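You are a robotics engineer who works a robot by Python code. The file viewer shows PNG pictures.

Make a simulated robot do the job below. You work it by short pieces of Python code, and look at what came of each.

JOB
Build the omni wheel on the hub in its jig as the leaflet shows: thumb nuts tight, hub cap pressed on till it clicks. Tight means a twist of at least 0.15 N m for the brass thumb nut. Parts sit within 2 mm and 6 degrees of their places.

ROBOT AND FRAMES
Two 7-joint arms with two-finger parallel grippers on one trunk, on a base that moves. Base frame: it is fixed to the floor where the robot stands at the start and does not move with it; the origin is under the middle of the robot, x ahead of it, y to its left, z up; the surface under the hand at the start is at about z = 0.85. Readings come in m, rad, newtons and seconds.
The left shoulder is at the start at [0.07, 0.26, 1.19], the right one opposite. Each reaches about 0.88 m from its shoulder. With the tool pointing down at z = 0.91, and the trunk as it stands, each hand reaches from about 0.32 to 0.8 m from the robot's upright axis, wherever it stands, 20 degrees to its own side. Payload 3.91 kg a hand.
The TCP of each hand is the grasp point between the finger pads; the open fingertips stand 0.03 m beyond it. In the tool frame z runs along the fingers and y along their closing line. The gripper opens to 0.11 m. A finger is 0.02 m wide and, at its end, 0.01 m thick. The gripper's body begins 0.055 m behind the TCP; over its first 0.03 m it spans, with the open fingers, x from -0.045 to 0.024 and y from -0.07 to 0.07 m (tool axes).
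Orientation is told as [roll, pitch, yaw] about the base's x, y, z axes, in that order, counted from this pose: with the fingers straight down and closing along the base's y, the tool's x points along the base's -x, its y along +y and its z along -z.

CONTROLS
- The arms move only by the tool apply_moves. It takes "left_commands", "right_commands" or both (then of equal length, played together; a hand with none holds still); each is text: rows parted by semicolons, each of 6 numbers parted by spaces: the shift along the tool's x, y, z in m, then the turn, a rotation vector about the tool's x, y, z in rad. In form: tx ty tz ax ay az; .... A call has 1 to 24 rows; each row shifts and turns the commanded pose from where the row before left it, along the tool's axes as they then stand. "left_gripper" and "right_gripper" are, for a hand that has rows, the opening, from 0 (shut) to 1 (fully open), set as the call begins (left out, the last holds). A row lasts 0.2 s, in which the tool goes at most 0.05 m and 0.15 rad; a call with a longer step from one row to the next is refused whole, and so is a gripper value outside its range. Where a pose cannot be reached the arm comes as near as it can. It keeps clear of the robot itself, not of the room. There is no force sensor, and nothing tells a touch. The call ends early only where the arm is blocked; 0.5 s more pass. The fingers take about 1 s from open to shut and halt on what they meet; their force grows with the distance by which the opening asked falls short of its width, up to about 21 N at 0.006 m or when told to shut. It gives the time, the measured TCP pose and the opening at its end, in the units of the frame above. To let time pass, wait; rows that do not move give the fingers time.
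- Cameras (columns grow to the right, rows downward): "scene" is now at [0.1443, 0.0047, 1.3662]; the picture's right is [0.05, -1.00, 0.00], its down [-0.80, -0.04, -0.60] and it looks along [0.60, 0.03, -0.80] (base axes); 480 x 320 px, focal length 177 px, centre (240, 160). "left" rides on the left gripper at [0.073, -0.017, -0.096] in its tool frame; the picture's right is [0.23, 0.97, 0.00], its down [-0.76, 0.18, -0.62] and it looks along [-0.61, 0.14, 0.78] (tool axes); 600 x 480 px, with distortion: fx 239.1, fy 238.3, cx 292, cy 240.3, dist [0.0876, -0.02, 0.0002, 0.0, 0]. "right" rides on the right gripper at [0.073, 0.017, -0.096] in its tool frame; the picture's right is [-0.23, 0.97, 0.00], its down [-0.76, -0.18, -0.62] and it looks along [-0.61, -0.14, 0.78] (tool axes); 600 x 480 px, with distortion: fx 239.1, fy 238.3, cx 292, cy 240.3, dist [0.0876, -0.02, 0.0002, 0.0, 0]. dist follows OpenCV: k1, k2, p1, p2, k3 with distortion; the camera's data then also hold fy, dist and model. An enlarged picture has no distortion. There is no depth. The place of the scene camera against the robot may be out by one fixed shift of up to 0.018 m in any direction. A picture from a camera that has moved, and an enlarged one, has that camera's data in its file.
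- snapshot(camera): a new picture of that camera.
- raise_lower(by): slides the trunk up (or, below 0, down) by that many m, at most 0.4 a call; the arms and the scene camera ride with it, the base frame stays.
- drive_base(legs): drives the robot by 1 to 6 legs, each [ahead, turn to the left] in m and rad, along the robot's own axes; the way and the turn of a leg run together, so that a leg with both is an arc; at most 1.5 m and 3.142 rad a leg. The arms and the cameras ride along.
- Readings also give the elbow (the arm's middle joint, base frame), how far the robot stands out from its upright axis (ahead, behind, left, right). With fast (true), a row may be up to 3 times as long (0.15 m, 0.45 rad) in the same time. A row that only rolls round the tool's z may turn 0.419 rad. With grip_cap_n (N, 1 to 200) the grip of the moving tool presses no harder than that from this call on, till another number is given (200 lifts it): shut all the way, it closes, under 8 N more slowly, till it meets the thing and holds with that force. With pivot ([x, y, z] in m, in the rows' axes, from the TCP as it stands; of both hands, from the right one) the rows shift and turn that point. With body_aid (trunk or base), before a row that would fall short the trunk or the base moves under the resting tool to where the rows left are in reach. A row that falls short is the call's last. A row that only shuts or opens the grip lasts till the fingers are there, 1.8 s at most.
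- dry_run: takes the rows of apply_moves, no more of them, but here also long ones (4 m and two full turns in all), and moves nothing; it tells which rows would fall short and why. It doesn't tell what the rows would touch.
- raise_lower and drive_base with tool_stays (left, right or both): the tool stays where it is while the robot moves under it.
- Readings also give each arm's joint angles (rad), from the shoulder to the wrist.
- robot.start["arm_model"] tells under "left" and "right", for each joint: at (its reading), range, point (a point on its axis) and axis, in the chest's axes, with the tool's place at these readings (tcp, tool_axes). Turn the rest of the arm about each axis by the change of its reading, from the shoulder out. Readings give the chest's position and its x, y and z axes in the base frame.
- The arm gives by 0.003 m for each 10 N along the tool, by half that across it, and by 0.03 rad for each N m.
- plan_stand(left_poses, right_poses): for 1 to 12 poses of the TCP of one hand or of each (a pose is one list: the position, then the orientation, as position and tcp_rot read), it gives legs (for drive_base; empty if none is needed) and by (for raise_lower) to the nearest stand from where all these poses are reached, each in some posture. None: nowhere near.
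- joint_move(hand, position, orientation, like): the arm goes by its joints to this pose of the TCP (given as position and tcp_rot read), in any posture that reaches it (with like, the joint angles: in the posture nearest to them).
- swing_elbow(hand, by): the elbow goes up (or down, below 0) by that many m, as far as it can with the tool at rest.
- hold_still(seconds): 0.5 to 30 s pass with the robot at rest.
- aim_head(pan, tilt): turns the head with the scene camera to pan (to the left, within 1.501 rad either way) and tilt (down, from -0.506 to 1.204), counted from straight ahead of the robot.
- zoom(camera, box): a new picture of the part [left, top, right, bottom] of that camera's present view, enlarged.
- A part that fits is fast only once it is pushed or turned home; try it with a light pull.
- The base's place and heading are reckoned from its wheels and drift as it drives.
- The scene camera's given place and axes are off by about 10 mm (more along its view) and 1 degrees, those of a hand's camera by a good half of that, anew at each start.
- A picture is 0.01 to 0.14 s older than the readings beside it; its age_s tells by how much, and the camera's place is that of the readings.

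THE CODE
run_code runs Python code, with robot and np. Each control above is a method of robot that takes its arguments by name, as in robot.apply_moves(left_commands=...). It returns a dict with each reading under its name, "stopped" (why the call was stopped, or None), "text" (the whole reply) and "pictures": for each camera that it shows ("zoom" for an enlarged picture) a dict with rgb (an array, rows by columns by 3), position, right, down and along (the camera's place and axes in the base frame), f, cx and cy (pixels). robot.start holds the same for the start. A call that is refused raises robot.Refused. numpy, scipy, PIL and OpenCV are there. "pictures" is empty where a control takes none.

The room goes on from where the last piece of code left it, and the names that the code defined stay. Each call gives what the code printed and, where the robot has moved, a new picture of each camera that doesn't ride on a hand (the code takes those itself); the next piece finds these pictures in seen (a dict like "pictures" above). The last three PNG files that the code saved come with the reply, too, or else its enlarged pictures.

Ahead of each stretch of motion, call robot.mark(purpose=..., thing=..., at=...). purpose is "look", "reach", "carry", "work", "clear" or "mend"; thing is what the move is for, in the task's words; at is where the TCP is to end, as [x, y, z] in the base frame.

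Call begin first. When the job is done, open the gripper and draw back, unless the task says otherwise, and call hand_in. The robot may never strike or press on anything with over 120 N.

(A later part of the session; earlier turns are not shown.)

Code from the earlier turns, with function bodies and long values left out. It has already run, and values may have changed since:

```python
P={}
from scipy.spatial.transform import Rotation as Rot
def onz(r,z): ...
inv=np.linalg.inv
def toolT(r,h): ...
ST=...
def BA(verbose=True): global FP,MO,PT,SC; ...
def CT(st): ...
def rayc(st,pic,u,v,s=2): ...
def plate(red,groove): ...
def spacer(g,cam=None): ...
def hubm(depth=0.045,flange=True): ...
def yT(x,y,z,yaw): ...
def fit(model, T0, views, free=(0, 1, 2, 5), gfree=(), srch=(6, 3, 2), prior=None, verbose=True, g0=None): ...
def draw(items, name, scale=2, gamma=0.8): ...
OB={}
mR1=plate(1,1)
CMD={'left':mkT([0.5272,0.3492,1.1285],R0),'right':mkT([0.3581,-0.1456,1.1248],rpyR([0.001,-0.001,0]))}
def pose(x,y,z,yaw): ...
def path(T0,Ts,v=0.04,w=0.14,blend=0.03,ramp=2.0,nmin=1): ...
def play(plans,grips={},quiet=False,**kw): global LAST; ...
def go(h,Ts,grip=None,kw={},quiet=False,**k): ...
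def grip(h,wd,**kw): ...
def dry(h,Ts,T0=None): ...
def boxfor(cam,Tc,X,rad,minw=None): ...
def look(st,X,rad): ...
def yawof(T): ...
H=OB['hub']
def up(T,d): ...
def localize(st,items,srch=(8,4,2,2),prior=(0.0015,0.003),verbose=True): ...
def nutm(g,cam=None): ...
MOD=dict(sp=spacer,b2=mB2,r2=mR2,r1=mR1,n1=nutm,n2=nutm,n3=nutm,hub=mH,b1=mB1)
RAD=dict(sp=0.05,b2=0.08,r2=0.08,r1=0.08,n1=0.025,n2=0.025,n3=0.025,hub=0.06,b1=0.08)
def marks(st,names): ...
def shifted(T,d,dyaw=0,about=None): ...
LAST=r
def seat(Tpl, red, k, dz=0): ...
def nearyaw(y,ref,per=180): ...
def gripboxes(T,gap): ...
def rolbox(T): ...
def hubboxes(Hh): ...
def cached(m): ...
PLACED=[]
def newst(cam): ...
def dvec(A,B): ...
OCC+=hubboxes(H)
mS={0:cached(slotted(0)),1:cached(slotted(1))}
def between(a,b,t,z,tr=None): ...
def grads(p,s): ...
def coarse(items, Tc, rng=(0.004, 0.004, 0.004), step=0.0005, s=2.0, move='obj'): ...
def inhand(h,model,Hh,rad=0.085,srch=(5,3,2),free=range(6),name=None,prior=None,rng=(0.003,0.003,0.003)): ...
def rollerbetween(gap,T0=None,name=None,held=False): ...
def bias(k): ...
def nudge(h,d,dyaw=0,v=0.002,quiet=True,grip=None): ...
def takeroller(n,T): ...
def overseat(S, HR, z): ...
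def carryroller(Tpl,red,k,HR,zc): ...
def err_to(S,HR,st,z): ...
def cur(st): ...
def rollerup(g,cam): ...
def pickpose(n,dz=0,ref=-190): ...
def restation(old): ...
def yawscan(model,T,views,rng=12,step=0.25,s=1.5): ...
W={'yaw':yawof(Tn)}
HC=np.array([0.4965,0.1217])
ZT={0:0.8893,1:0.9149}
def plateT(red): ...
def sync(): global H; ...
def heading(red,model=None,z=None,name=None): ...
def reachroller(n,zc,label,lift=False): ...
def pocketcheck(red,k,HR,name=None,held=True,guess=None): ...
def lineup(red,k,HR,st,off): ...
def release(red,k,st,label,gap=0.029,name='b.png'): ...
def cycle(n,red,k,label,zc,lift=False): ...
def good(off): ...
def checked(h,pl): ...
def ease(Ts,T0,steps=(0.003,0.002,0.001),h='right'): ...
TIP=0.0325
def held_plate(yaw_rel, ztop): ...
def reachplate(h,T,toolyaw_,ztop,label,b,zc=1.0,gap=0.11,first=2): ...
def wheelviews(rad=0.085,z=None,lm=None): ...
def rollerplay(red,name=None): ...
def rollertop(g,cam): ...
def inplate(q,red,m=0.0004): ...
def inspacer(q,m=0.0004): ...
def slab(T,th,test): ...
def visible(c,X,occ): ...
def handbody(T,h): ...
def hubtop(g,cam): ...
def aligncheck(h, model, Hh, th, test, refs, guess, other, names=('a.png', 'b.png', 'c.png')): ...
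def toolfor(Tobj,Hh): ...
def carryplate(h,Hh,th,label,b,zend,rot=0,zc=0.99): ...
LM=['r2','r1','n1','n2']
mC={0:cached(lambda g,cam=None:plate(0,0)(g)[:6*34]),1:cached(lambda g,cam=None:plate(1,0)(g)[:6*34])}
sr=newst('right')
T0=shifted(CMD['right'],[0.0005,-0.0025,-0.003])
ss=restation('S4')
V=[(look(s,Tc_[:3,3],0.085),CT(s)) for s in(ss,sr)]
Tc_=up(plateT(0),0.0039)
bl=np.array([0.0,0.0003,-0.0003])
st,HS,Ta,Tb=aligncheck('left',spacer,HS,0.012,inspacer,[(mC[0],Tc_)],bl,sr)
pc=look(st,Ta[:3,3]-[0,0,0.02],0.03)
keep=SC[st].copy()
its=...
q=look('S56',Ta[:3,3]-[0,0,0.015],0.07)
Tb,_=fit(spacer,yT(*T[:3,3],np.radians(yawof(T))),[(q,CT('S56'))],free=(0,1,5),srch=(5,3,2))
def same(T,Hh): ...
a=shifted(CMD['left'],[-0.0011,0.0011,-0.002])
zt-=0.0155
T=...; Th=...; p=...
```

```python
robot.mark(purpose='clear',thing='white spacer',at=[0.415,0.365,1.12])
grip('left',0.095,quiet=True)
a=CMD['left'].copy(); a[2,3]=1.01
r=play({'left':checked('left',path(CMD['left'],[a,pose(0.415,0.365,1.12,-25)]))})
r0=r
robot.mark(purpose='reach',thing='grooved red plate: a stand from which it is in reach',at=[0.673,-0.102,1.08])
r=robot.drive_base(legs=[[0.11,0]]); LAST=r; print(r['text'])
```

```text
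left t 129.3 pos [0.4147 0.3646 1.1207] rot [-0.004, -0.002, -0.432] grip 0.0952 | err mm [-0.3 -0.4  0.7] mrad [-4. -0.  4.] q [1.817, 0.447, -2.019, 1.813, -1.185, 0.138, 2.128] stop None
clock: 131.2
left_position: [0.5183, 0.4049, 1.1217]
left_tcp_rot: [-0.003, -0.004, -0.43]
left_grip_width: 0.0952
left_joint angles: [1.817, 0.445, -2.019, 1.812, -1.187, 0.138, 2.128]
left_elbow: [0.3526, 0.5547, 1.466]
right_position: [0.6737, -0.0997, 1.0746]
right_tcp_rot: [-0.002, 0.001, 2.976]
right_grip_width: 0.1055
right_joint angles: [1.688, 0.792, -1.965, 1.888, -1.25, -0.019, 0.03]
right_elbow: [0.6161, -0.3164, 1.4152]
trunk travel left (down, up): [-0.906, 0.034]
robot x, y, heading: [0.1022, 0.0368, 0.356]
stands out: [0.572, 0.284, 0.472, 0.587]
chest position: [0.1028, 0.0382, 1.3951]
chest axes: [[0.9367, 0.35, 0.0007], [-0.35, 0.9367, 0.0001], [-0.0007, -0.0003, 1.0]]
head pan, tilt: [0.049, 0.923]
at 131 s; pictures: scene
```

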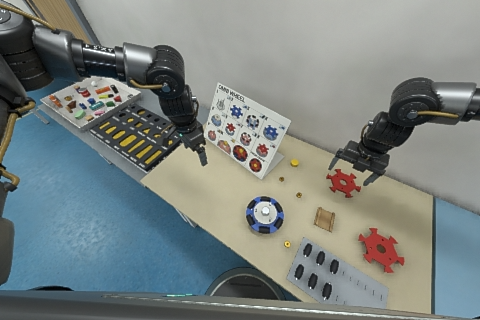

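```python
def chestT(r): 
    R=np.array(r['chest axes']).T; return yT(*r['chest position'][:2],0,np.arctan2(R[1,0],R[0,0]))
Dm=chestT(r)@inv(chestT(r0)); print(Dm[:3,3],yawof(Dm))
for h in CMD: CMD[h]=Dm@CMD[h]
Tsp=up(plateT(0),0.0159); Tc_=up(plateT(0),0.0039)
def wheelitems(s): 
    q=look(s,np.r_[HC,0.9],0.09); return [(q,mC[0],Tc_),(q,spacer,Tsp),(q,hubm(0.02,False),H)]
def relocate(cam,lm,b=np.zeros(3),extra=wheelitems,rng=0.008):
    s=newst(cam); OCC[:]=[]
    if cam!='scene':
        T0=shifted(CMD[cam],b); T0[:3,:3]=toolT(LAST,cam)[:3,:3]; ST[s]['T']=T0; SC[s]=T0.copy(); OCC[:]=gripboxes(T0,LAST[cam+'_grip_width'])
    its=marks(s,lm)+(extra(s) if extra else []); 
    d=coarse(its,CT(s),(rng,rng,0.003),0.001,2.5); SC[s]=shifted(SC[s],-d)
    if cam!='scene': OCC[:]=gripboxes(SC[s],LAST[cam+'_grip_width'])
    OCC.extend(sum([rolbox(t) for t in PLACED],[])+hubboxes(up(H,-0.001))[:3])
    localize(s,its,srch=(8,5,3,2),prior=(0.005,0.002)); OCC[:]=[]
    if cam!='scene': print(cam,'true-cmd',((SC[s][:3,3]-CMD[cam][:3,3])*1000).round(1),(dvec(CMD[cam],toolT(LAST,cam))*1000).round(1))
    return s
SS=relocate('scene',['r1','r2','f0','f1','f2','n0','n1','n2'][:5])
SL=relocate('left',[])
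SR=relocate('right',['r2','f0','f1','f2'],np.array([0.0005,-0.0025,-0.0035]))
V=[(look(s,np.r_[HC,0.9],0.09),CT(s)) for s in(SS,SL,SR)]
draw([(p,Tc,[(mC[0],Tc_,None),(spacer,Tsp,None),(hubtop,H,None)]) for p,Tc in V],'a.png',1)
OCC[:]=sum([rolbox(t) for t in PLACED],[])+hubboxes(up(H,-0.001))
fit(spacer,Tsp,V[:2],free=range(6),srch=(4,2,2)); OCC.append(slab(Tsp,0.012,inspacer)); fit(mC[0],Tc_,V[:2],free=range(6),srch=(4,2,2)); OCC[:]=[]
fit(hubm(0.02,False),H,V[:2],srch=(4,2,2))
p=look(SS,OB['r1'][:3,3],0.08); fit(mR1,OB['r1'],[(p,CT(SS))],free=(0,1,5),srch=(4,2,2));
```

```text
[0.102 0.038 0.   ] 0.2447761768758979
S58 shift mm [5.25 6.94 0.01] mrad [-3.8  4.8 -1.2] ['224/240', '261/276', '11/40', '8/40', '1/40', '131/204', '96/144', '107/152']
L59 shift mm [4.2  2.01 1.08] mrad [-0.4  3.5 -0.6] ['131/204', '43/144', '103/152']
left true-cmd [4.2 2.  1.1] [ 2.9  0.1  1.7 -4.4 -2.4  2.1]
R60 shift mm [ 4.88  2.35 -0.91] mrad [-5.9 -0.2  1.6] ['179/276', '0/40', '0/40', '0/40', '8/204', '4/144', '0/152']
right true-cmd [ 5.4 -0.2 -4.4] [ 1.1 -0.1 -5.4  1.8 -1.3  4.7]
 fit pos [0.4959 0.1217 0.9057] rpy deg [ -0.33  -0.17 -13.24] n 189 inl 186 med 0.12 {}
 fit pos [0.4965 0.122  0.8935] rpy deg [  0.03   0.19 -13.04] n 307 inl 243 med 0.27 {}
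 fit pos [0.4965 0.122  0.9317] rpy deg [  0.    0.  -13.1] n 303 inl 240 med 0.29 {}
 fit pos [ 0.7925 -0.161   0.8589] rpy deg [ 0.    0.   54.33] n 240 inl 230 med 0.30 {}
at 131 s; pictures: a.png
```

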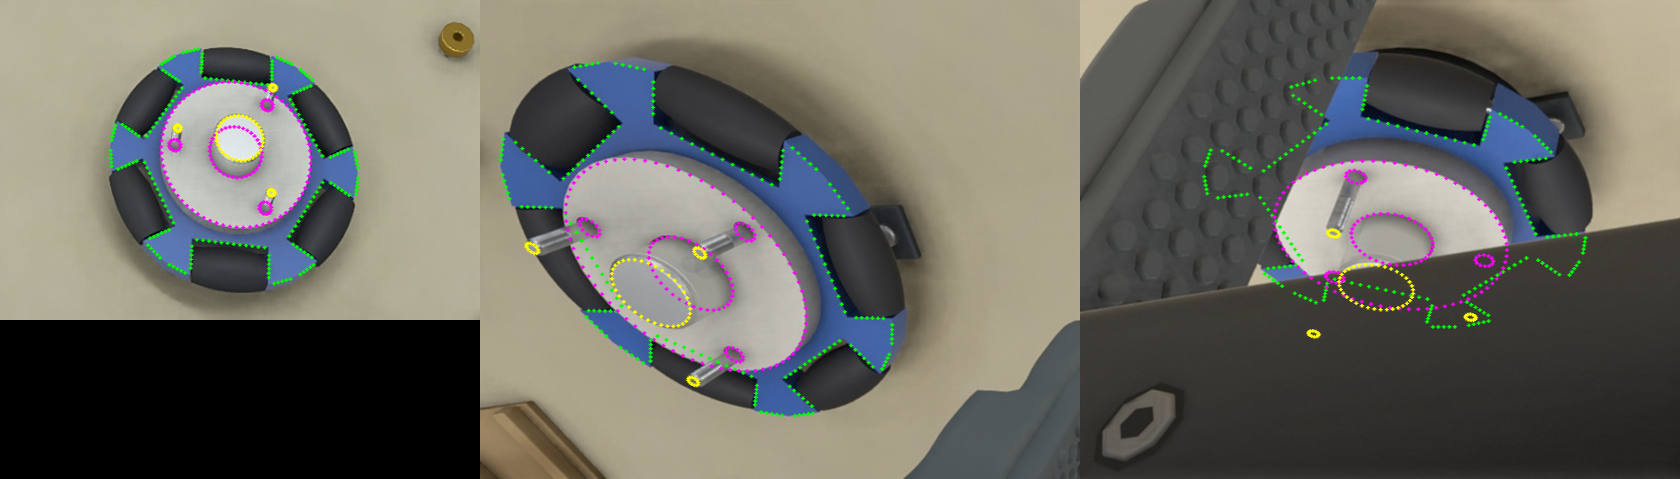

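```python
for k,v in dict(u1=(0.4312,0.0086,0.8638,9.41),u2=(0.6465,0.0117,0.8635,0.96),u3=(0.6953,0.1038,0.8636,-5.56)).items():
    OB[k]=yT(*v[:3],np.radians(v[3])); MOD[k]=nutm; RAD[k]=0.025
e1,e2=onz(rayc('S0','r1',320,2),0.85),onz(rayc('S0','r1',950,77),0.85); print('far edge',e1,e2)
CMD['right'][:3,3]+=[0.0048,0,-0.0038]; CMD['left'][:3,3]+=[0.004,0.002,0.001]; BI={'tray':[],'hub':[]}
ZT[1]=0.9154; W['yaw']=-13.1; sync()
assert min(e1[0],e2[0])>0.89
T=OB['r1']; Tt=pose(T[0,3],T[1,3],T[2,3]+0.0232,yawof(T)-270); H3=inv(Tt)@T
robot.mark(purpose='reach',thing='grooved red plate',at=list(Tt[:3,3]))
r=play({'right':ease([up(Tt,0.07),Tt],CMD['right'])},{'right':0.11})
OCC[:]=gripboxes(np.eye(4),0.11)
T,p=inhand('right',mR1,H3,name='a.png',srch=(8,5,3,2),rng=(0.005,0.005,0.004)); OCC[:]=[]
```

```text
far edge [ 0.9486 -0.1368  0.85  ] [ 0.9166 -0.3257  0.85  ]
right t 133.9 pos [ 0.7874 -0.1617  0.8815] rot [-0.003, 0.002, 2.523] grip 0.1102 | err mm [-5.1 -0.9 -0.6] mrad [ 1. -3.  4.] q [1.262, 0.609, -2.004, 0.946, -0.92, 0.122, -0.157] stop None
in hand mm [ 0.21 -2.52 23.15] change deg [-0.04 -0.09  0.32]
at 134 s; pictures: scene, a.png
```

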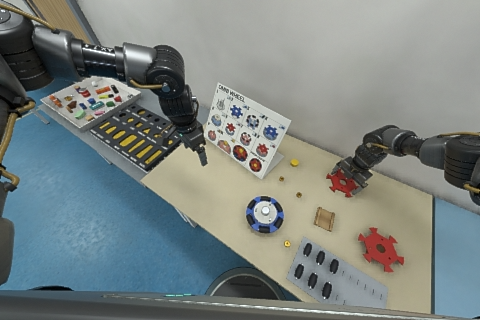

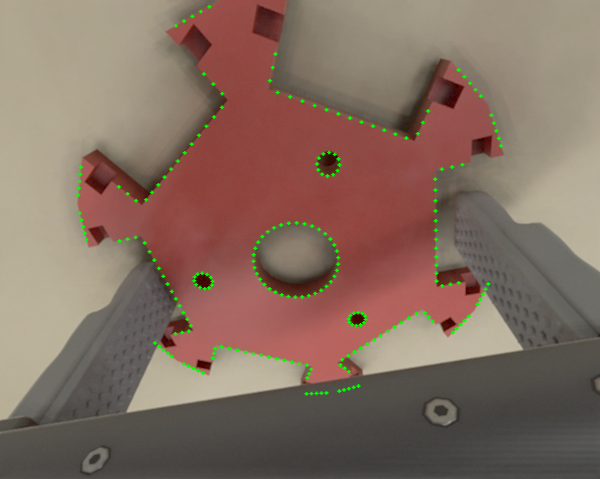

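```python
r=grip('right',0)
OCC[:]=gripboxes(np.eye(4),0.1); H3,p=inhand('right',mR1,T,rng=(0.003,0.003,0.002)); OCC[:]=[]
def aligncheck(h,model,Hh,th,test,refs,guess,others,names=('a.png','b.png'),occs=[]):
    st=newst(h); T0=shifted(CMD[h],guess); T0[:3,:3]=toolT(LAST,h)[:3,:3]; ST[st]['T']=T0; SC[st]=T0.copy(); gap=LAST[h+'_grip_width']+0.0014
    X=(T0@Hh)[:3,3]; p=look(st,X,0.09); pc=look(st,X-[0,0,0.008],0.045)
    OCC[:]=gripboxes(np.eye(4),gap); Hh,_=fit(model,Hh,[(p,MO[h])],free=range(6),srch=(6,3,2),verbose=False); print('in hand',(Hh[:3,3]*1000).round(2))
    base=sum([rolbox(t) for t in PLACED],[])+list(occs)
    def occ(): OCC[:]=gripboxes(SC[st],gap)+[slab(SC[st]@Hh,th,test)]+base
    items=[(p,m,T) for m,T in refs]+[(pc,hubm(0.012,False),H)]
    occ(); SC[st]=shifted(SC[st],-coarse(items,CT(st),(0.004,0.004,0.002),0.0005,2)); occ()
    localize(st,items,srch=(6,4,2),prior=(0.002,0.0007)); Ta=SC[st]@Hh
    V=[]
    for old in others:
        s=restation(old); q=look(s,X-[0,0,0.015],0.095)
        if q is None: continue
        occ(); OCC.extend(handbody(SC[st],h)); its=[(q,m,T) for m,T in refs]+[(q,hubm(0.012,False),H)]
        SC[s]=shifted(SC[s],-coarse(its,CT(s),(0.003,0.003,0),0.0005,1.5))
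        localize(s,its,srch=(4,3,2),prior=(0.001,0.0007)); V.append((q,CT(s)))
    OCC[:]=gripboxes(SC[st],gap)+handbody(SC[st],h)
    Tb=shifted(Ta,coarse([(V[0][0],model,Ta)],V[0][1],(0.002,0.002,0),0.0005,1.5))
    Tb,_=fit(model,Tb,V,free=(0,1,2,5),srch=(6,4,2),verbose=False); OCC[:]=[]
    for n,T in(('hand cam',Ta),('side cams',Tb)):
        print(n,'offset mm',((T[:3,3]-H[:3,3])*1000).round(2),'yaw',round((yawof(T)-W['yaw']+60)%120-60,2),'tilt',np.degrees(T[:2,2]).round(2))
    if names:
        draw([(p,CT(st),[(model,Ta,None),(hubtop,H,None)]+[(m,T,None) for m,T in refs])],names[0],2,0.6)
        draw([(q,Tc,[(model,Tb,None)]+[(m,T,None) for m,T in refs]) for q,Tc in V],names[1],1,0.7)
    return st,Hh,Ta,Tb
bh=np.array([-0.001,-0.001,0.0])
carryplate('right',H3,0.0097,'grooved red plate onto the hub',bh,0.9386,rot=120)
st,H3,Ta,Tb=aligncheck('right',mR1,H3,0.0097,lambda q:inplate(q,1),[(mC[0],Tc_),(spacer,Tsp)],bh,[SS,SL],occs=[slab(Tsp,0.012,inspacer)])
```

```text
right t 135.2 pos [ 0.7874 -0.1614  0.8814] rot [-0.003, 0.001, 2.523] grip 0.0988 | err mm [-5.1 -0.6 -0.7] mrad [ 2. -3.  4.] q [1.26, 0.607, -2.002, 0.946, -0.92, 0.124, -0.159] stop None
in hand mm [ 0.87 -0.19 22.95] change deg [-0.12 -0.05 -0.29]
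right t 139.4 pos [0.4927 0.1198 0.97  ] rot [-0.002, 0.003, -2.85] grip 0.0988 | err mm [-4.  -2.5  0.8] mrad [ 3. -2. -4.] q [1.408, 0.105, -1.974, 1.866, -1.211, -0.276, 0.236] stop None
in hand [ 0.84 -0.23 22.96]
R61 shift mm [-0.71 -1.33  0.67] mrad [-9.2 -2.7 -0.1] ['52/204', '2/144', '17/152']
S62 shift mm [-1.26 -0.74 -1.21] mrad [-0.1  0.  -0. ] ['57/204', '5/144', '0/152']
L63 shift mm [-0.38 -0.03  0.27] mrad [-0.1  0.1 -0. ] ['77/204', '22/144', '0/152']
hand cam offset mm [-0.64 -1.46 15.36] yaw -0.22 tilt [-0.19  0.62]
side cams offset mm [-0.45 -1.75 15.59] yaw -0.04 tilt [-0.19  0.62]
at 139 s; pictures: scene, a.png, b.png
```

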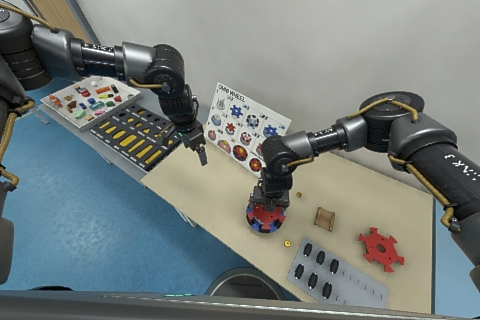

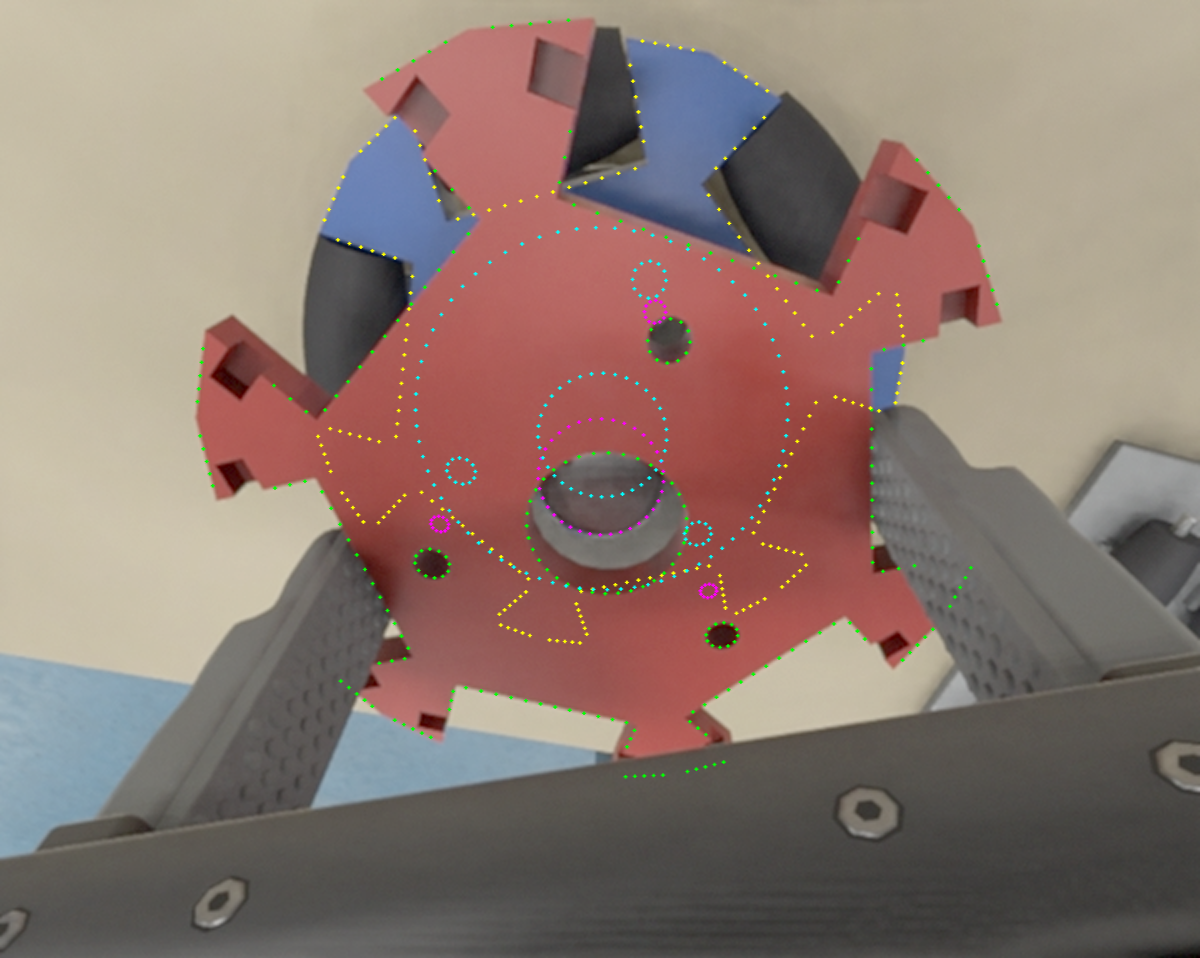

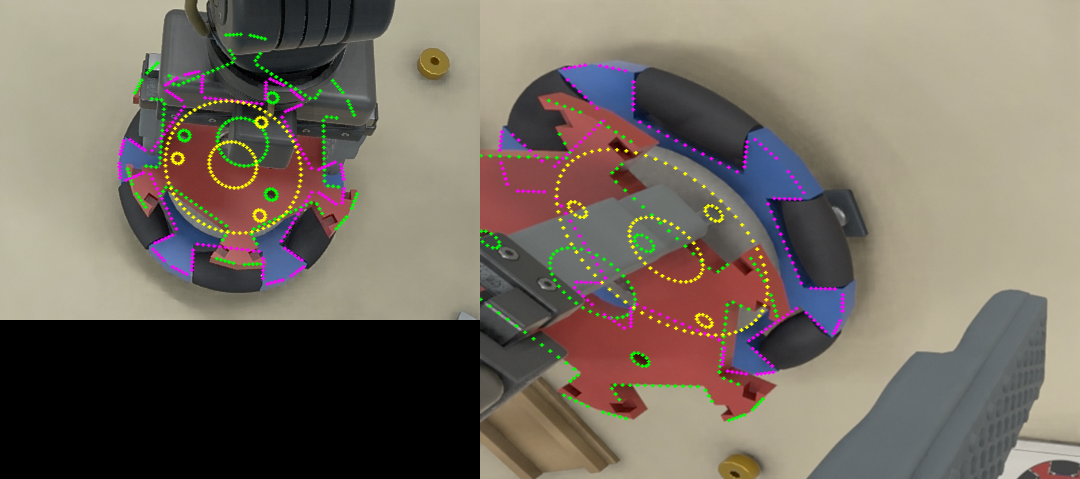

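```python
zt=SC[st][2,3]; print(zt); BI['hub'].append(cur(st)+[0,0.0005,0])
a=shifted(CMD['right'],[0.0005,0.0013,-0.002]); r=play({'right':[a]+path(a,[up(a,-0.0135)],v=0.004)}); zt-=0.0155
OCC[:]=gripboxes(np.eye(4),0.1); T,p=inhand('right',mR1,H3,rng=(0.002,0.002,0.003),name='a.png'); OCC[:]=[]
def tipsover(h,T,z,gap,name=None):
    p=robot.zoom(camera=h,box=boxfor(h,MO[h],T[:3,3]-[0,0,z],0.06))['pictures']['zoom']; OCC[:]=gripboxes(np.eye(4),gap); m=hubm(min(z,0.02),False)
    Th=T@yT(0,0,z,0); Th=shifted(Th,coarse([(p,hubtop,Th)],MO[h],(0.002,0.002,0.004))); Th,_=fit(m,Th,[(p,MO[h])],srch=(5,3,2),verbose=False); OCC[:]=[]
    print('stud tips over the part',((inv(T)@Th)[:3,3]*1000).round(2))
    if name: draw([(p,MO[h],[(m,Th,None)])],name,1,0.6)
    return Th
if same(T,H3):
    r=go('right',[up(CMD['right'],(ZT[1]+H3[2,3]-0.0005)-zt)],v=0.005)
    OCC[:]=gripboxes(np.eye(4),0.1); T,p=inhand('right',mR1,H3,rng=(0.002,0.002,0.003)); tipsover('right',T,0.0165,0.1,'b.png')
```

```text
0.9699241400247752
right t 141.2 pos [0.492  0.1222 0.9531] rot [-0.002, 0.003, -2.85] grip 0.0988 | err mm [-5.2 -1.4 -0.6] mrad [ 3. -2. -4.] q [1.377, 0.098, -1.988, 1.82, -1.19, -0.295, 0.199] stop None
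in hand mm [ 0.83 -0.23 22.97] change deg [-0.02  0.05  0.01]
right t 142.5 pos [0.4929 0.1226 0.9399] rot [-0.002, 0.003, -2.848] grip 0.0988 | err mm [-4.3 -1.   2.7] mrad [ 3. -2. -2.] q [1.346, 0.096, -2.004, 1.784, -1.168, -0.314, 0.164] stop None
in hand mm [ 0.88 -0.3  22.91] change deg [-0.16 -0.13 -0.  ]
stud tips over the part [-0.66  0.39 16.99]
at 143 s; pictures: scene, a.png, b.png
```

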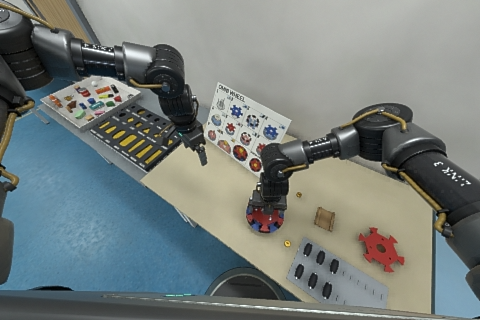

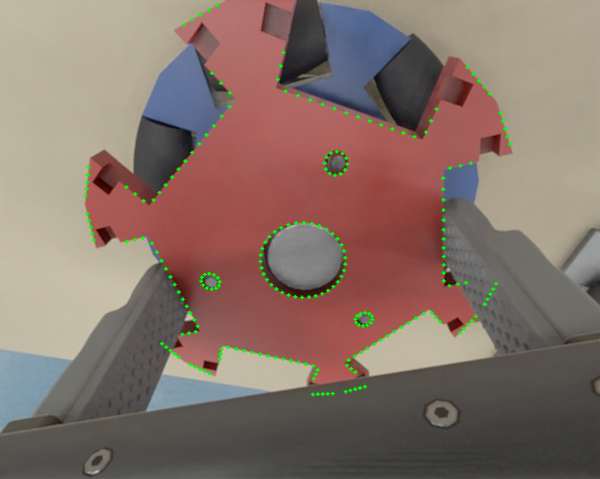

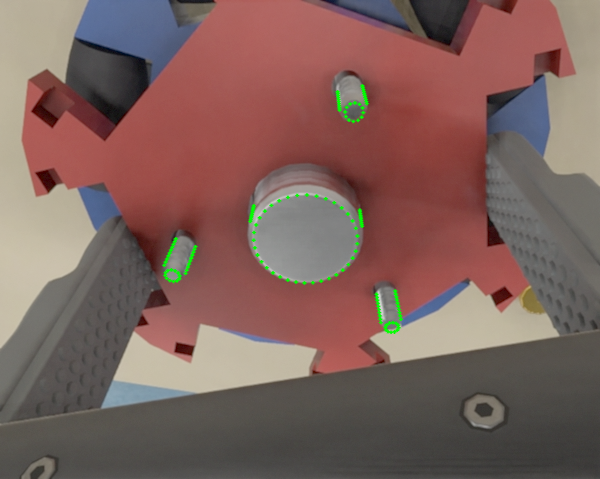

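```python
pf=P['Rf3']
for q in [(1020,355),(1087,531),(1160,530),(180,550),(122,718),(30,765)]:
    d=MO['right'][:3,:3]@[(q[0]/2-pf['cx'])/pf['f'],(q[1]/2-pf['cy'])/pf['f'],1]; o=MO['right'][:3,3]; X=o+d*(0.0096-o[0])/d[0]; print('thick %.1f at %.1f from the tip'%((abs(X[1])-0.019)*1000,(0.0294-X[2])*1000))
plan2=[('f0',1,-223),('f1',0,-283),('f2',2,-163),('n0',5,-163),('n1',3,-103),('n2',4,-223)]
for n,k,y in plan2:
    S=seat(plateT(1),1,k); a=up(CMD['right'],0.06); b=pickpose(n,0.05); e=pose(*S[:2,3],0.99,y)
    print(n,k,S[:2,3],dry('right',[a,between(a,b,0.6,0.975),b,pickpose(n),b,between(b,e,0.4,0.98,0.5),e,pose(*S[:2,3],0.947,y)]))
```

```text
thick 10.0 at 2.9 from the tip
thick 10.2 at 26.8 from the tip
thick 13.9 at 28.3 from the tip
thick 9.8 at 5.1 from the tip
thick 9.3 at 25.9 from the tip
thick 14.3 at 29.2 from the tip
f0 1 [0.5398 0.168 ] every row is in reach
f1 0 [0.5582 0.1073] every row is in reach
f2 2 [0.4781 0.1823] every row is in reach
n0 5 [0.5149 0.0611] every row is in reach
n1 3 [0.4348 0.1361] every row is in reach
n2 4 [0.4532 0.0754] right hand would fall short: row 3, 5, 6 (row 3: joint 3, 4 at its end (1 is at the shoulder); short by 0.062 m and 0.105 rad; another posture of the arm reaches the last pose; with body_aid the robot looks for a place from which the rows are in reach)
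at 143 s; pictures: scene
```

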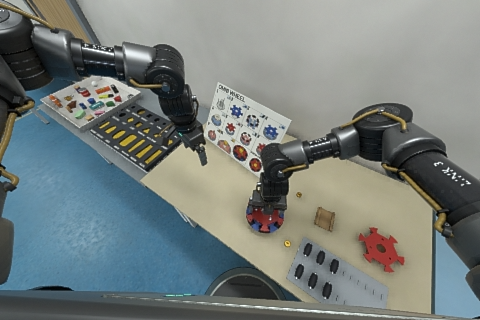

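```python
REF=[-190]
def overseat(S,HR,z):
    y=nearyaw(yawof(S)+np.degrees(np.arctan2(HR[1,0],HR[0,0])),REF[0]); T=pose(0,0,0,y)
    T[:3,3]=S[:3,3]-T[:3,:3]@HR[:3,3]; T[2,3]=S[2,3]+z; return T
def heading(red,model=None,z=None,name=None):
    ss=restation(SS); OCC[:]=[]
    localize(ss,marks(ss,LM),srch=(6,3,2),verbose=False,prior=(0.001,0.0005))
    T=plateT(red); model=model or mS[red]
    if z: T[2,3]=z
    ps=look(ss,T[:3,3],0.085); V=[(ps,CT(ss))]
    OCC[:]=hubboxes(H)[:3]
    T=shifted(T,coarse([(ps,model,T)],CT(ss),(0.003,0.003,0),0.0005,2))
    T=yawscan(model,T,V); T,_=fit(model,T,V,free=(0,1,5),srch=(3,2,2)); OCC[:]=[]
    W['yaw']=yawof(T); sync()
    if name: draw([(ps,CT(ss),[(model,T,None)])],name)
    return T
LM=['r2','u2','u3']
def reachroller(n,zc,label,lift=0,low=0.05):
    Tt=pickpose(n); robot.mark(purpose='reach',thing=label,at=list(Tt[:3,3])); Tt=shifted(Tt,-bias('tray'))
    a=CMD['right'].copy(); a[2,3]=1.005; b=up(Tt,low); pl=ease([a,between(a,b,0.55,zc),b,Tt],CMD['right'])
    if lift: play({'right':pl[:lift]},quiet=True); pl=pl[lift:]
    r=play({'right':pl},{'right':0.038})
    return rollerbetween(0.038)
def cycle(n,red,k,label,zc,ref,lift=0,low=0.05):
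    REF[0]=ref
    T=reachroller(n,0.975,label,lift,low); HR=takeroller(n,T); heading(red)
    carryroller(plateT(red),red,k,HR,zc)
    st,HR,off=pocketcheck(red,k,HR); BI['hub'].append(cur(st)); print('hub bias',(cur(st)*1000).round(1))
    return lineup(red,k,HR,st,off)
def lineup(red,k,HR,st,off):
    for it in range(3):
        if abs(off[0])<0.8 and abs(off[1])<1.6 and abs(off[3])<1.3: break
        b=cur(st); d,dy=err_to(seat(plateT(red),red,k),HR,st,HR[2,3]+0.0105); d[2]=min(d[2],0.0007)
        nudge('right',d*[0.8,0.8,1] if it==0 else d,(dy-0.4*np.sign(dy)) if abs(dy)>0.6 else 0,v=0.0015)
        st,HR,off=pocketcheck(red,k,HR,guess=b)
    assert abs(off[0])<0.9
    b=cur(st); d,dy=err_to(seat(plateT(red),red,k),HR,st,TIP)
    a=shifted(CMD['right'],[d[0]*0.6,d[1]*0.6,-0.001]); e=shifted(CMD['right'],[d[0]*0.6,d[1]*0.6,d[2]])
    play({'right':[a]+path(a,[e],v=0.003)},quiet=True)
    return pocketcheck(red,k,HR,'a.png',guess=b)
def good(off): return abs(off[0])<0.9 and abs(off[1])+0.43*abs(off[3])<1.5 and off[2]<7
robot.mark(purpose='clear',thing='grooved red plate',at=list(up(CMD['right'],0.06)[:3,3]))
grip('right',0.107,quiet=True)
BI['tray']=[bias('hub')+[0.0012,0.0003,0.0005]]
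st,HR,off=cycle('f0',1,1,'roller 1 for the red plate',0.99,-223,lift=2)
if good(off): st,D=release(1,1,st,'roller 1 of the red plate')
```

```text
right t 146.9 pos [ 0.436  -0.0616  0.8934] rot [0.001, 0.001, 2.977] grip 0.0379 | err mm [-4.1 -0.6  0.1] mrad [-1. -1.  7.] q [1.169, 0.476, -2.162, 2.162, -1.08, -0.717, 0.565] stop None
in hand mm [ 1.22 -0.18 26.07] change deg [0.   0.   0.49]
tray bias [-1.7 -1.5  0.4]
in hand mm [ 1.2  -0.08 25.97] change deg [ 0.   -0.58 -0.31]
grip 0.022
 fit pos [0.4961 0.1223 0.9154] rpy deg [  0.     0.   -12.72] n 276 inl 243 med 0.35 {}
right t 150.9 pos [0.5361 0.1686 0.953 ] rot [-0.001, 0.003, 2.406] grip 0.022 | err mm [-4.2 -2.2 -0.2] mrad [-1. -3.  7.] q [1.377, 0.028, -1.958, 1.546, -1.176, -0.187, 1.042] stop None
R65 shift mm [ 0.38 -1.   -0.09] mrad [-1.7  2.1  1.1] ['154/276', '33/276']
  in hand [ 1.05 -0.09 26.38] | vs seat: axial -0.87 radial -0.49 up 12.00 mm, yaw 0.63 pitch 1.13 deg; tcp above plate 38.4; hub -12.78
hub bias [-1.3 -2.9  0.6]
R66 shift mm [-0.56 -1.06 -0.06] mrad [-3.6 -0.4 -0.8] ['149/276', '30/276']
  in hand [ 1.12 -0.05 26.21] | vs seat: axial -0.56 radial -1.33 up 10.61 mm, yaw -0.02 pitch 0.82 deg; tcp above plate 36.8; hub -12.74
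R67 shift mm [0.45 0.93 1.32] mrad [-3.5 -0.   0.3] ['148/276', '27/276']
  in hand [ 1.04 -0.08 26.33] | vs seat: axial 0.16 radial 0.48 up 7.50 mm, yaw 0.09 pitch 0.90 deg; tcp above plate 33.8; hub -12.76
at 153 s; pictures: scene, a.png
```

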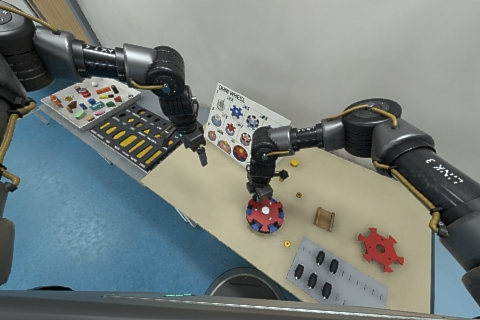

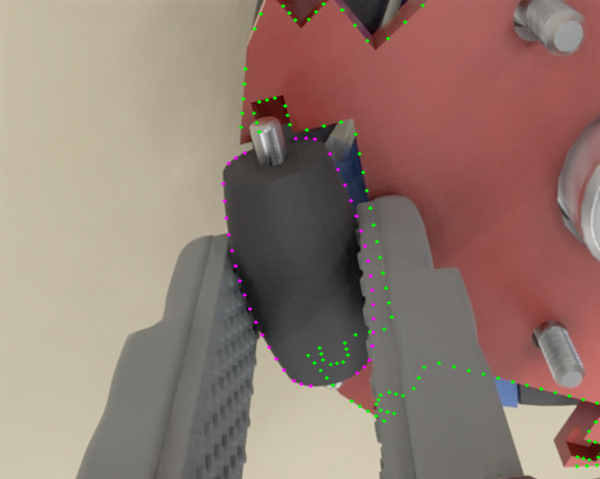

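```python
def finish(red,k,HR,st,off,label,gap=0.029):
    for it in range(2):
        if good(off): break
        b=cur(st); d,dy=err_to(seat(plateT(red),red,k),HR,st,TIP-0.0005)
        nudge('right',d*[0.7,0.7,1],v=0.002); st,HR,off=pocketcheck(red,k,HR,'a.png',guess=b)
    if good(off): return release(red,k,st,label,gap)
    print('NOT RELEASED'); return st,None
st,D=finish(1,1,HR,st,off,'roller 1 of the red plate')
```

```text
R68 shift mm [-0.34  0.25 -0.57] mrad [-3.3 -0.6 -0.2] ['145/276', '27/276']
  in hand [ 1.   -0.1  26.34] | vs seat: axial 0.50 radial 0.12 up 5.09 mm, yaw 0.03 pitch 0.77 deg; tcp above plate 31.4; hub -12.75
R69 shift mm [-0.11  0.29 -0.04] mrad [-3.5 -0.5  6.8] ['164/276', '52/276']
SEATED? axial 0.51 radial -0.12 up -3.12 mm, yaw -0.23 pitch 0.14; hub -13.13
at 154 s; pictures: scene, a.png, b.png
```

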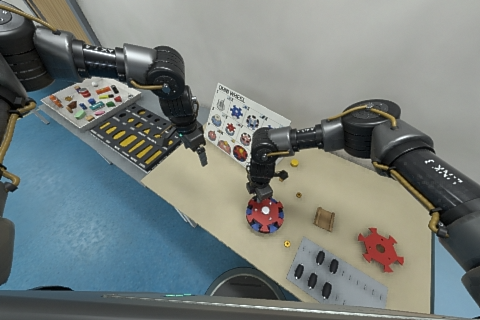

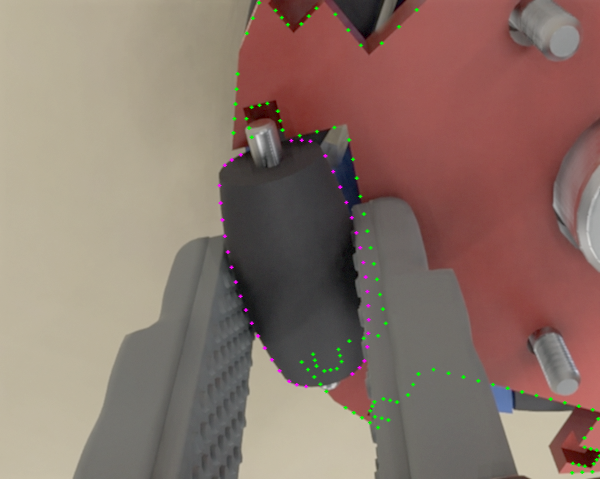

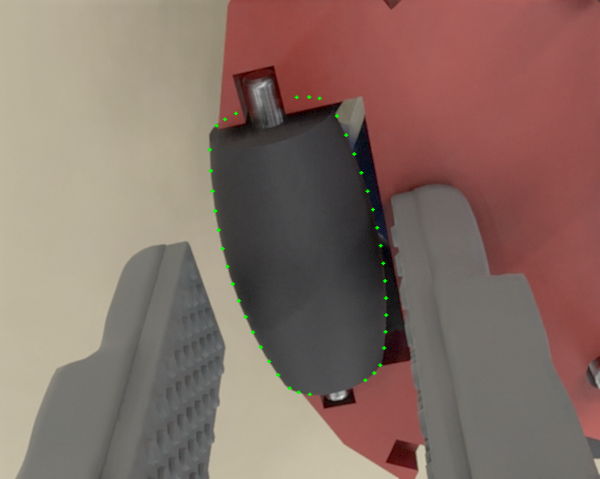

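```python
st,HR,off=cycle('f1',1,0,'roller 2 for the red plate',0.99,-283,lift=1)
st,D=finish(1,0,HR,st,off,'roller 2 of the red plate',gap=0.027)
```

```text
right t 158.3 pos [ 0.4292 -0.1087  0.8929] rot [-0.001, -0.002, 2.969] grip 0.0383 | err mm [-3.5 -1.4 -0.8] mrad [ 1.  2. -1.] q [1.127, 0.625, -2.169, 2.224, -1.038, -0.791, 0.447] stop None
in hand mm [-0.02 -0.56 25.45] change deg [0.   0.   0.12]
tray bias [-1.2 -2.1 -0.5]
in hand mm [-0.21 -0.07 25.89] change deg [ 0.   -0.62 -0.16]
grip 0.0222
 fit pos [0.496  0.1223 0.9154] rpy deg [  0.     0.   -13.11] n 276 inl 237 med 0.32 {}
right t 163.8 pos [0.555  0.1087 0.9528] rot [0.003, -0.003, 1.349] grip 0.0222 | err mm [-4.6 -0.8 -0.4] mrad [4. 2. 8.] q [1.381, 0.197, -1.963, 1.695, -1.161, -0.236, 2.065] stop None
R71 shift mm [-1.3  -0.77  0.22] mrad [ 0.4  3.3 -0.4] ['151/276', '29/276']
  in hand [-0.35 -0.08 26.35] | vs seat: axial -0.84 radial -1.25 up 12.26 mm, yaw 0.51 pitch 0.67 deg; tcp above plate 38.6; hub -13.09
hub bias [-2.8 -3.1  0.8]
R72 shift mm [-0.21  0.17  0.26] mrad [0.5 3.  0.1] ['155/276', '29/276']
  in hand [-0.44 -0.13 26.64] | vs seat: axial 0.05 radial -0.44 up 10.47 mm, yaw 0.68 pitch 1.45 deg; tcp above plate 37.1; hub -13.09
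R73 shift mm [ 0.76 -0.47 -1.01] mrad [ 1.   2.5 -0.4] ['151/276', '25/276']
  in hand [-0.52 -0.13 26.75] | vs seat: axial -0.16 radial 0.69 up 4.74 mm, yaw 0.67 pitch 1.56 deg; tcp above plate 31.5; hub -13.07
R74 shift mm [0.22 0.15 0.76] mrad [ 1.1  1.9 -0.3] ['157/276', '40/276']
SEATED? axial -0.41 radial -0.18 up -3.01 mm, yaw 0.12 pitch 0.68; hub -13.05
at 166 s; pictures: scene, a.png, b.png
```

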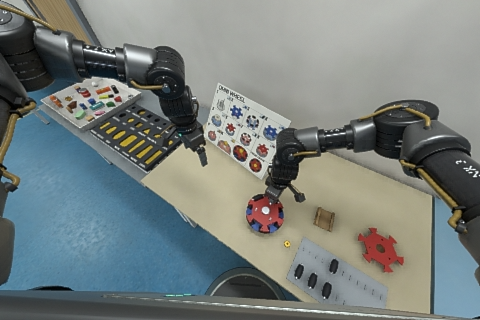

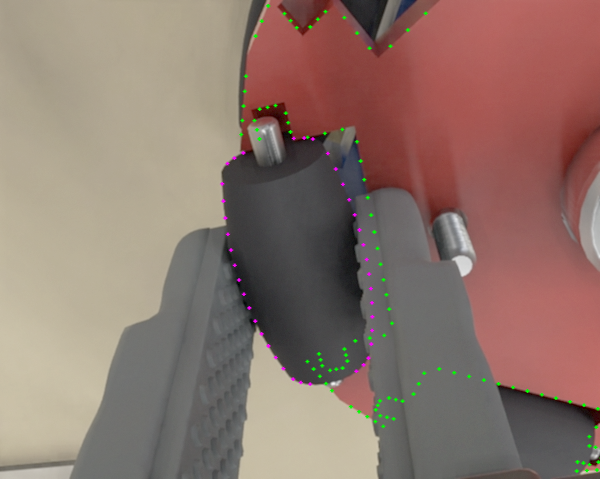

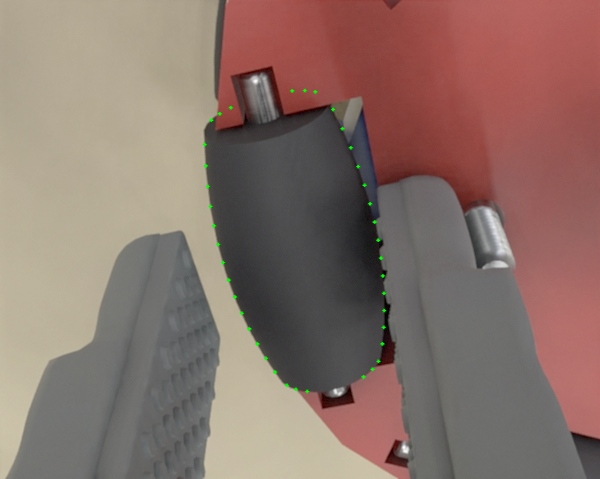

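```python
st,HR,off=cycle('f2',1,2,'roller 3 for the red plate',0.99,-163,lift=2)
st,D=finish(1,2,HR,st,off,'roller 3 of the red plate',gap=0.027)
```

```text
right t 171.0 pos [ 0.4205 -0.1536  0.895 ] rot [0.0, -0.001, 2.971] grip 0.038 | err mm [-4.1 -0.3  0.9] mrad [0. 1. 2.] q [1.084, 0.784, -2.168, 2.271, -0.969, -0.848, 0.281] stop None
in hand mm [ 0.67  0.91 27.64] change deg [0.   0.   0.09]
tray bias [-1.7 -0.7  1.2]
in hand mm [ 0.41 -0.13 27.6 ] change deg [ 0.   -0.98 -0.31]
grip 0.0222
 fit pos [0.496  0.1224 0.9154] rpy deg [  0.     0.   -13.14] n 276 inl 239 med 0.31 {}
right t 176.0 pos [0.475  0.1857 0.9549] rot [0.0, 0.005, -2.849] grip 0.0222 | err mm [-4.7  1.   0.1] mrad [ 1. -5.  2.] q [1.393, -0.077, -2.0, 1.662, -1.173, -0.22, 0.225] stop None
R76 shift mm [-0.49  1.84  0.43] mrad [-3.  -2.9  2.5] ['137/276', '23/276']
  in hand [ 0.35 -0.09 27.7 ] | vs seat: axial -0.20 radial 1.77 up 12.83 mm, yaw 0.19 pitch 0.51 deg; tcp above plate 40.5; hub -13.28
hub bias [-2.3 -0.7  1.1]
R77 shift mm [-0.17 -2.25 -1.35] mrad [-2.5 -2.2 -0.5] ['140/276', '22/276']
  in hand [ 0.44 -0.05 27.51] | vs seat: axial 0.70 radial -1.78 up 9.34 mm, yaw 0.06 pitch 0.20 deg; tcp above plate 36.8; hub -13.26
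R78 shift mm [-0.01  0.59  0.02] mrad [-3.  -2.6 -1.1] ['138/276', '23/276']
  in hand [ 0.37 -0.07 27.66] | vs seat: axial -0.09 radial 0.57 up 9.91 mm, yaw 0.21 pitch 0.51 deg; tcp above plate 37.6; hub -13.19
R79 shift mm [0.58 1.1  0.28] mrad [-2.1 -2.8  1.5] ['134/276', '24/276']
  in hand [ 0.35 -0.08 27.62] | vs seat: axial -0.91 radial 1.15 up 5.17 mm, yaw 0.11 pitch 0.16 deg; tcp above plate 32.8; hub -13.28
R80 shift mm [-0.11 -0.26  0.6 ] mrad [-2.9 -3.1  0.1] ['131/276', '21/276']
  in hand [ 0.35 -0.07 27.67] | vs seat: axial -0.09 radial 0.09 up 4.94 mm, yaw 0.17 pitch 0.40 deg; tcp above plate 32.6; hub -13.29
R81 shift mm [ 0.86 -0.42 -0.11] mrad [-2.9 -0.5 -4.3] ['153/276', '45/276']
SEATED? axial -0.23 radial -0.44 up -3.55 mm, yaw 0.33 pitch 0.67; hub -13.04
at 180 s; pictures: scene, a.png, b.png
```

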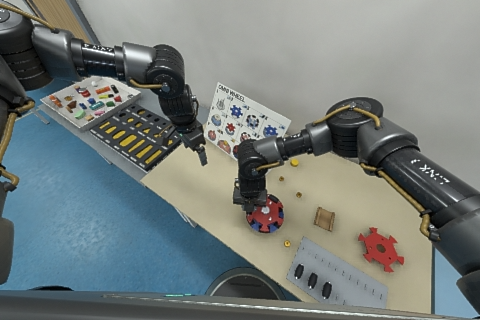

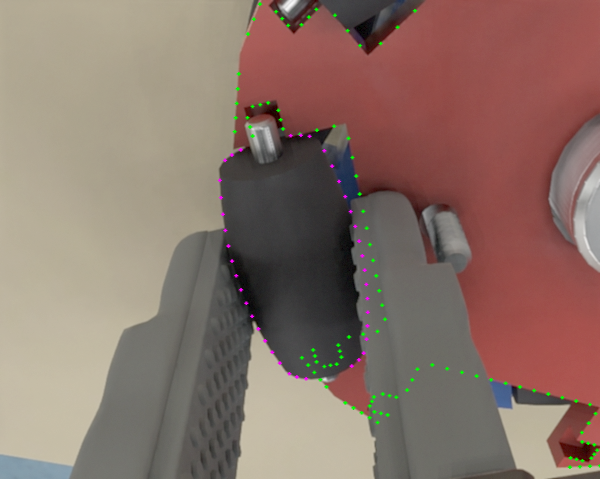

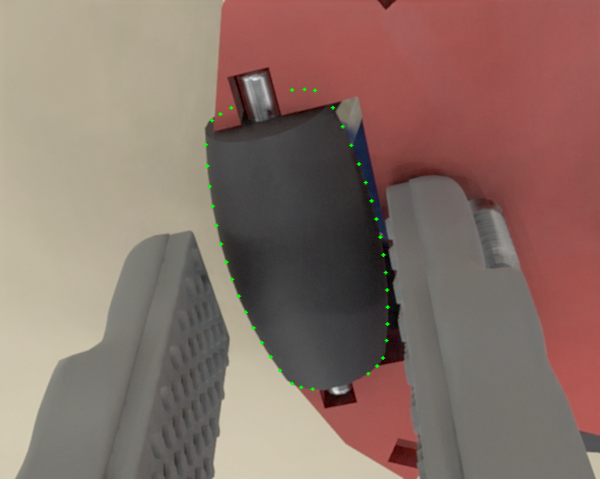

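```python
def lineup(red,k,HR,st,off):
    for it in range(3):
        if abs(off[0])<0.8 and abs(off[1])<1.9 and abs(off[3])<1.3: break
        b=cur(st); d,dy=err_to(seat(plateT(red),red,k),HR,st,HR[2,3]+0.0105); d[2]=min(d[2],0.0007)
        nudge('right',d*[0.6,0.6,1] if it==0 else d*0.85,(dy-0.4*np.sign(dy)) if abs(dy)>0.6 else 0,v=0.0015)
        st,HR,off=pocketcheck(red,k,HR,guess=b)
    assert abs(off[0])<0.9
    b=cur(st); d,dy=err_to(seat(plateT(red),red,k),HR,st,TIP)
    a=shifted(CMD['right'],[d[0]*0.5,d[1]*0.5,-0.001]); e=shifted(CMD['right'],[d[0]*0.5,d[1]*0.5,d[2]])
    play({'right':[a]+path(a,[e],v=0.003)},quiet=True)
    return pocketcheck(red,k,HR,'a.png',guess=b)
st,HR,off=cycle('n0',1,5,'roller 4 for the red plate',0.99,-163,lift=2)
st,D=finish(1,5,HR,st,off,'roller 4 of the red plate')
```

```text
right t 184.2 pos [ 0.357  -0.0463  0.8944] rot [-0.002, 0.001, 2.975] grip 0.038 | err mm [-5.1  1.1  0.5] mrad [ 2. -1.  6.] q [1.114, 0.194, -2.29, 2.258, -1.216, -0.852, 1.033] stop None
in hand mm [ 1.84  1.45 27.62] change deg [0.   0.   0.22]
tray bias [-2.8  0.3  1.4]
in hand mm [ 1.83 -0.13 27.75] change deg [ 0.   -1.27 -0.22]
grip 0.0225
 fit pos [0.496  0.1223 0.9154] rpy deg [  0.     0.   -12.93] n 276 inl 230 med 0.30 {}
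right t 188.5 pos [0.5114 0.0624 0.9538] rot [0.002, -0.002, -2.841] grip 0.0225 | err mm [-4.  -0.2 -1. ] mrad [-3.  1.  3.] q [1.436, 0.236, -2.091, 1.948, -1.096, -0.316, 0.154] stop None
R83 shift mm [1.45 0.66 0.15] mrad [-1.4 -2.1  2.3] ['123/276', '39/276']
  in hand [ 1.88 -0.22 27.78] | vs seat: axial 1.62 radial -0.19 up 12.62 mm, yaw 0.59 pitch -1.12 deg; tcp above plate 40.4; hub -13.07
hub bias [-0.7 -1.5  1. ]
R84 shift mm [-0.62 -0.46 -0.47] mrad [-1.6 -1.5 -0.3] ['126/276', '39/276']
  in hand [ 1.88 -0.18 27.76] | vs seat: axial -0.10 radial 0.23 up 10.05 mm, yaw 0.35 pitch -1.10 deg; tcp above plate 37.8; hub -13.05
R85 shift mm [0.24 0.15 0.89] mrad [-1.4 -1.7 -0. ] ['113/276', '41/276']
  in hand [ 2.03 -0.08 27.24] | vs seat: axial 0.39 radial 0.13 up 6.15 mm, yaw -0.04 pitch 0.37 deg; tcp above plate 33.4; hub -13.05
R86 shift mm [-0.32 -0.04 -0.2 ] mrad [-1.2 -1.   0.5] ['132/276', '61/276']
SEATED? axial -0.06 radial 0.18 up -2.53 mm, yaw 0.18 pitch -0.42; hub -13.07
at 191 s; pictures: scene, a.png, b.png
```

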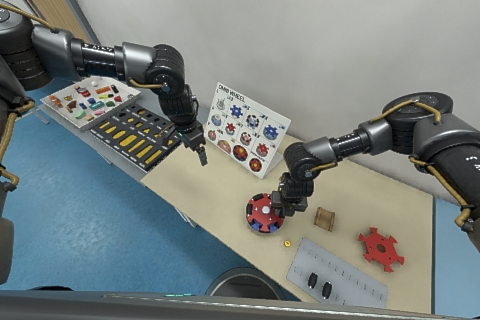

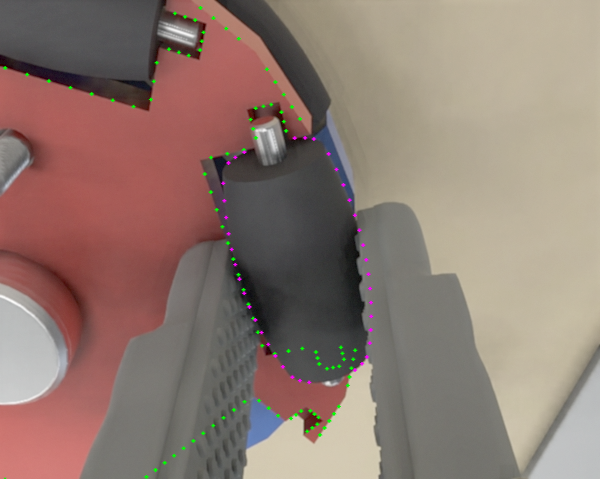

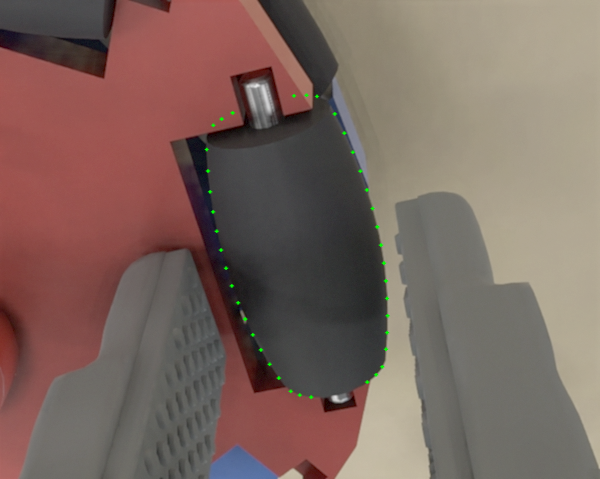

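```python
def carryroller(Tpl,red,k,HR,zc):
    S=seat(Tpl,red,k); Tt=overseat(S,HR,HR[2,3]+0.0125)
    robot.mark(purpose='carry',thing='roller into its slots in the red plate',at=list(overseat(S,HR,TIP)[:3,3]))
    Tt=shifted(Tt,-bias('hub')); a=up(CMD['right'],0.034); b=Tt.copy(); b[2,3]=zc
    return play({'right':ease([a,between(a,b,0.55,zc-0.005,0.55),b,Tt],CMD['right'])})
st,HR,off=cycle('n1',1,3,'roller 5 for the red plate',0.99,-103,lift=1,low=0.04)
st,D=finish(1,3,HR,st,off,'roller 5 of the red plate')
```

```text
right t 194.8 pos [ 0.3502 -0.094   0.8941] rot [0.001, 0.003, 2.972] grip 0.0383 | err mm [-4.4  0.1  0.2] mrad [-1. -3.  3.] q [1.068, 0.307, -2.34, 2.327, -1.208, -0.969, 0.988] stop None
in hand mm [ 0.6  -1.01 26.55] change deg [0.   0.   0.29]
tray bias [-2.6 -1.9  0.4]
in hand mm [ 0.38 -0.13 27.13] change deg [ 0.   -1.29 -0.43]
grip 0.0224
 fit pos [0.4961 0.1223 0.9154] rpy deg [  0.     0.   -12.96] n 276 inl 224 med 0.30 {}
right t 199.5 pos [0.4344 0.1396 0.9519] rot [-0.001, 0.009, -1.801] grip 0.0224 | err mm [-2.2  2.  -2.2] mrad [ 9. -1. -2.] q [1.401, -0.054, -2.077, 1.899, -1.141, -0.321, -0.63] stop None
R88 shift mm [-0.07  1.77 -1.45] mrad [-0.2 -4.9  3.2] ['121/276', '25/276']
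  in hand [ 0.26 -0.13 27.39] | vs seat: axial -1.86 radial 0.36 up 10.80 mm, yaw 0.07 pitch 0.86 deg; tcp above plate 38.2; hub -13.14
hub bias [-1.8 -0.1 -0.6]
R89 shift mm [ 0.23 -0.79  0.42] mrad [-0.8 -5.7  0.2] ['123/276', '25/276']
  in hand [ 0.17 -0.2  27.67] | vs seat: axial 0.07 radial -0.21 up 10.64 mm, yaw 0.30 pitch 1.67 deg; tcp above plate 38.3; hub -13.15
R90 shift mm [-0.39 -0.1   0.44] mrad [-0.6 -5.9 -0.3] ['119/276', '23/276']
  in hand [ 0.15 -0.19 27.69] | vs seat: axial 0.23 radial 0.22 up 5.25 mm, yaw 0.22 pitch 1.58 deg; tcp above plate 32.9; hub -13.13
R91 shift mm [-0.43  0.07 -0.31] mrad [ 0.7 -4.4  0.4] ['141/276', '47/276']
SEATED? axial 0.34 radial -0.47 up -3.36 mm, yaw 0.38 pitch 0.64; hub -13.16
at 202 s; pictures: scene, a.png, b.png
```

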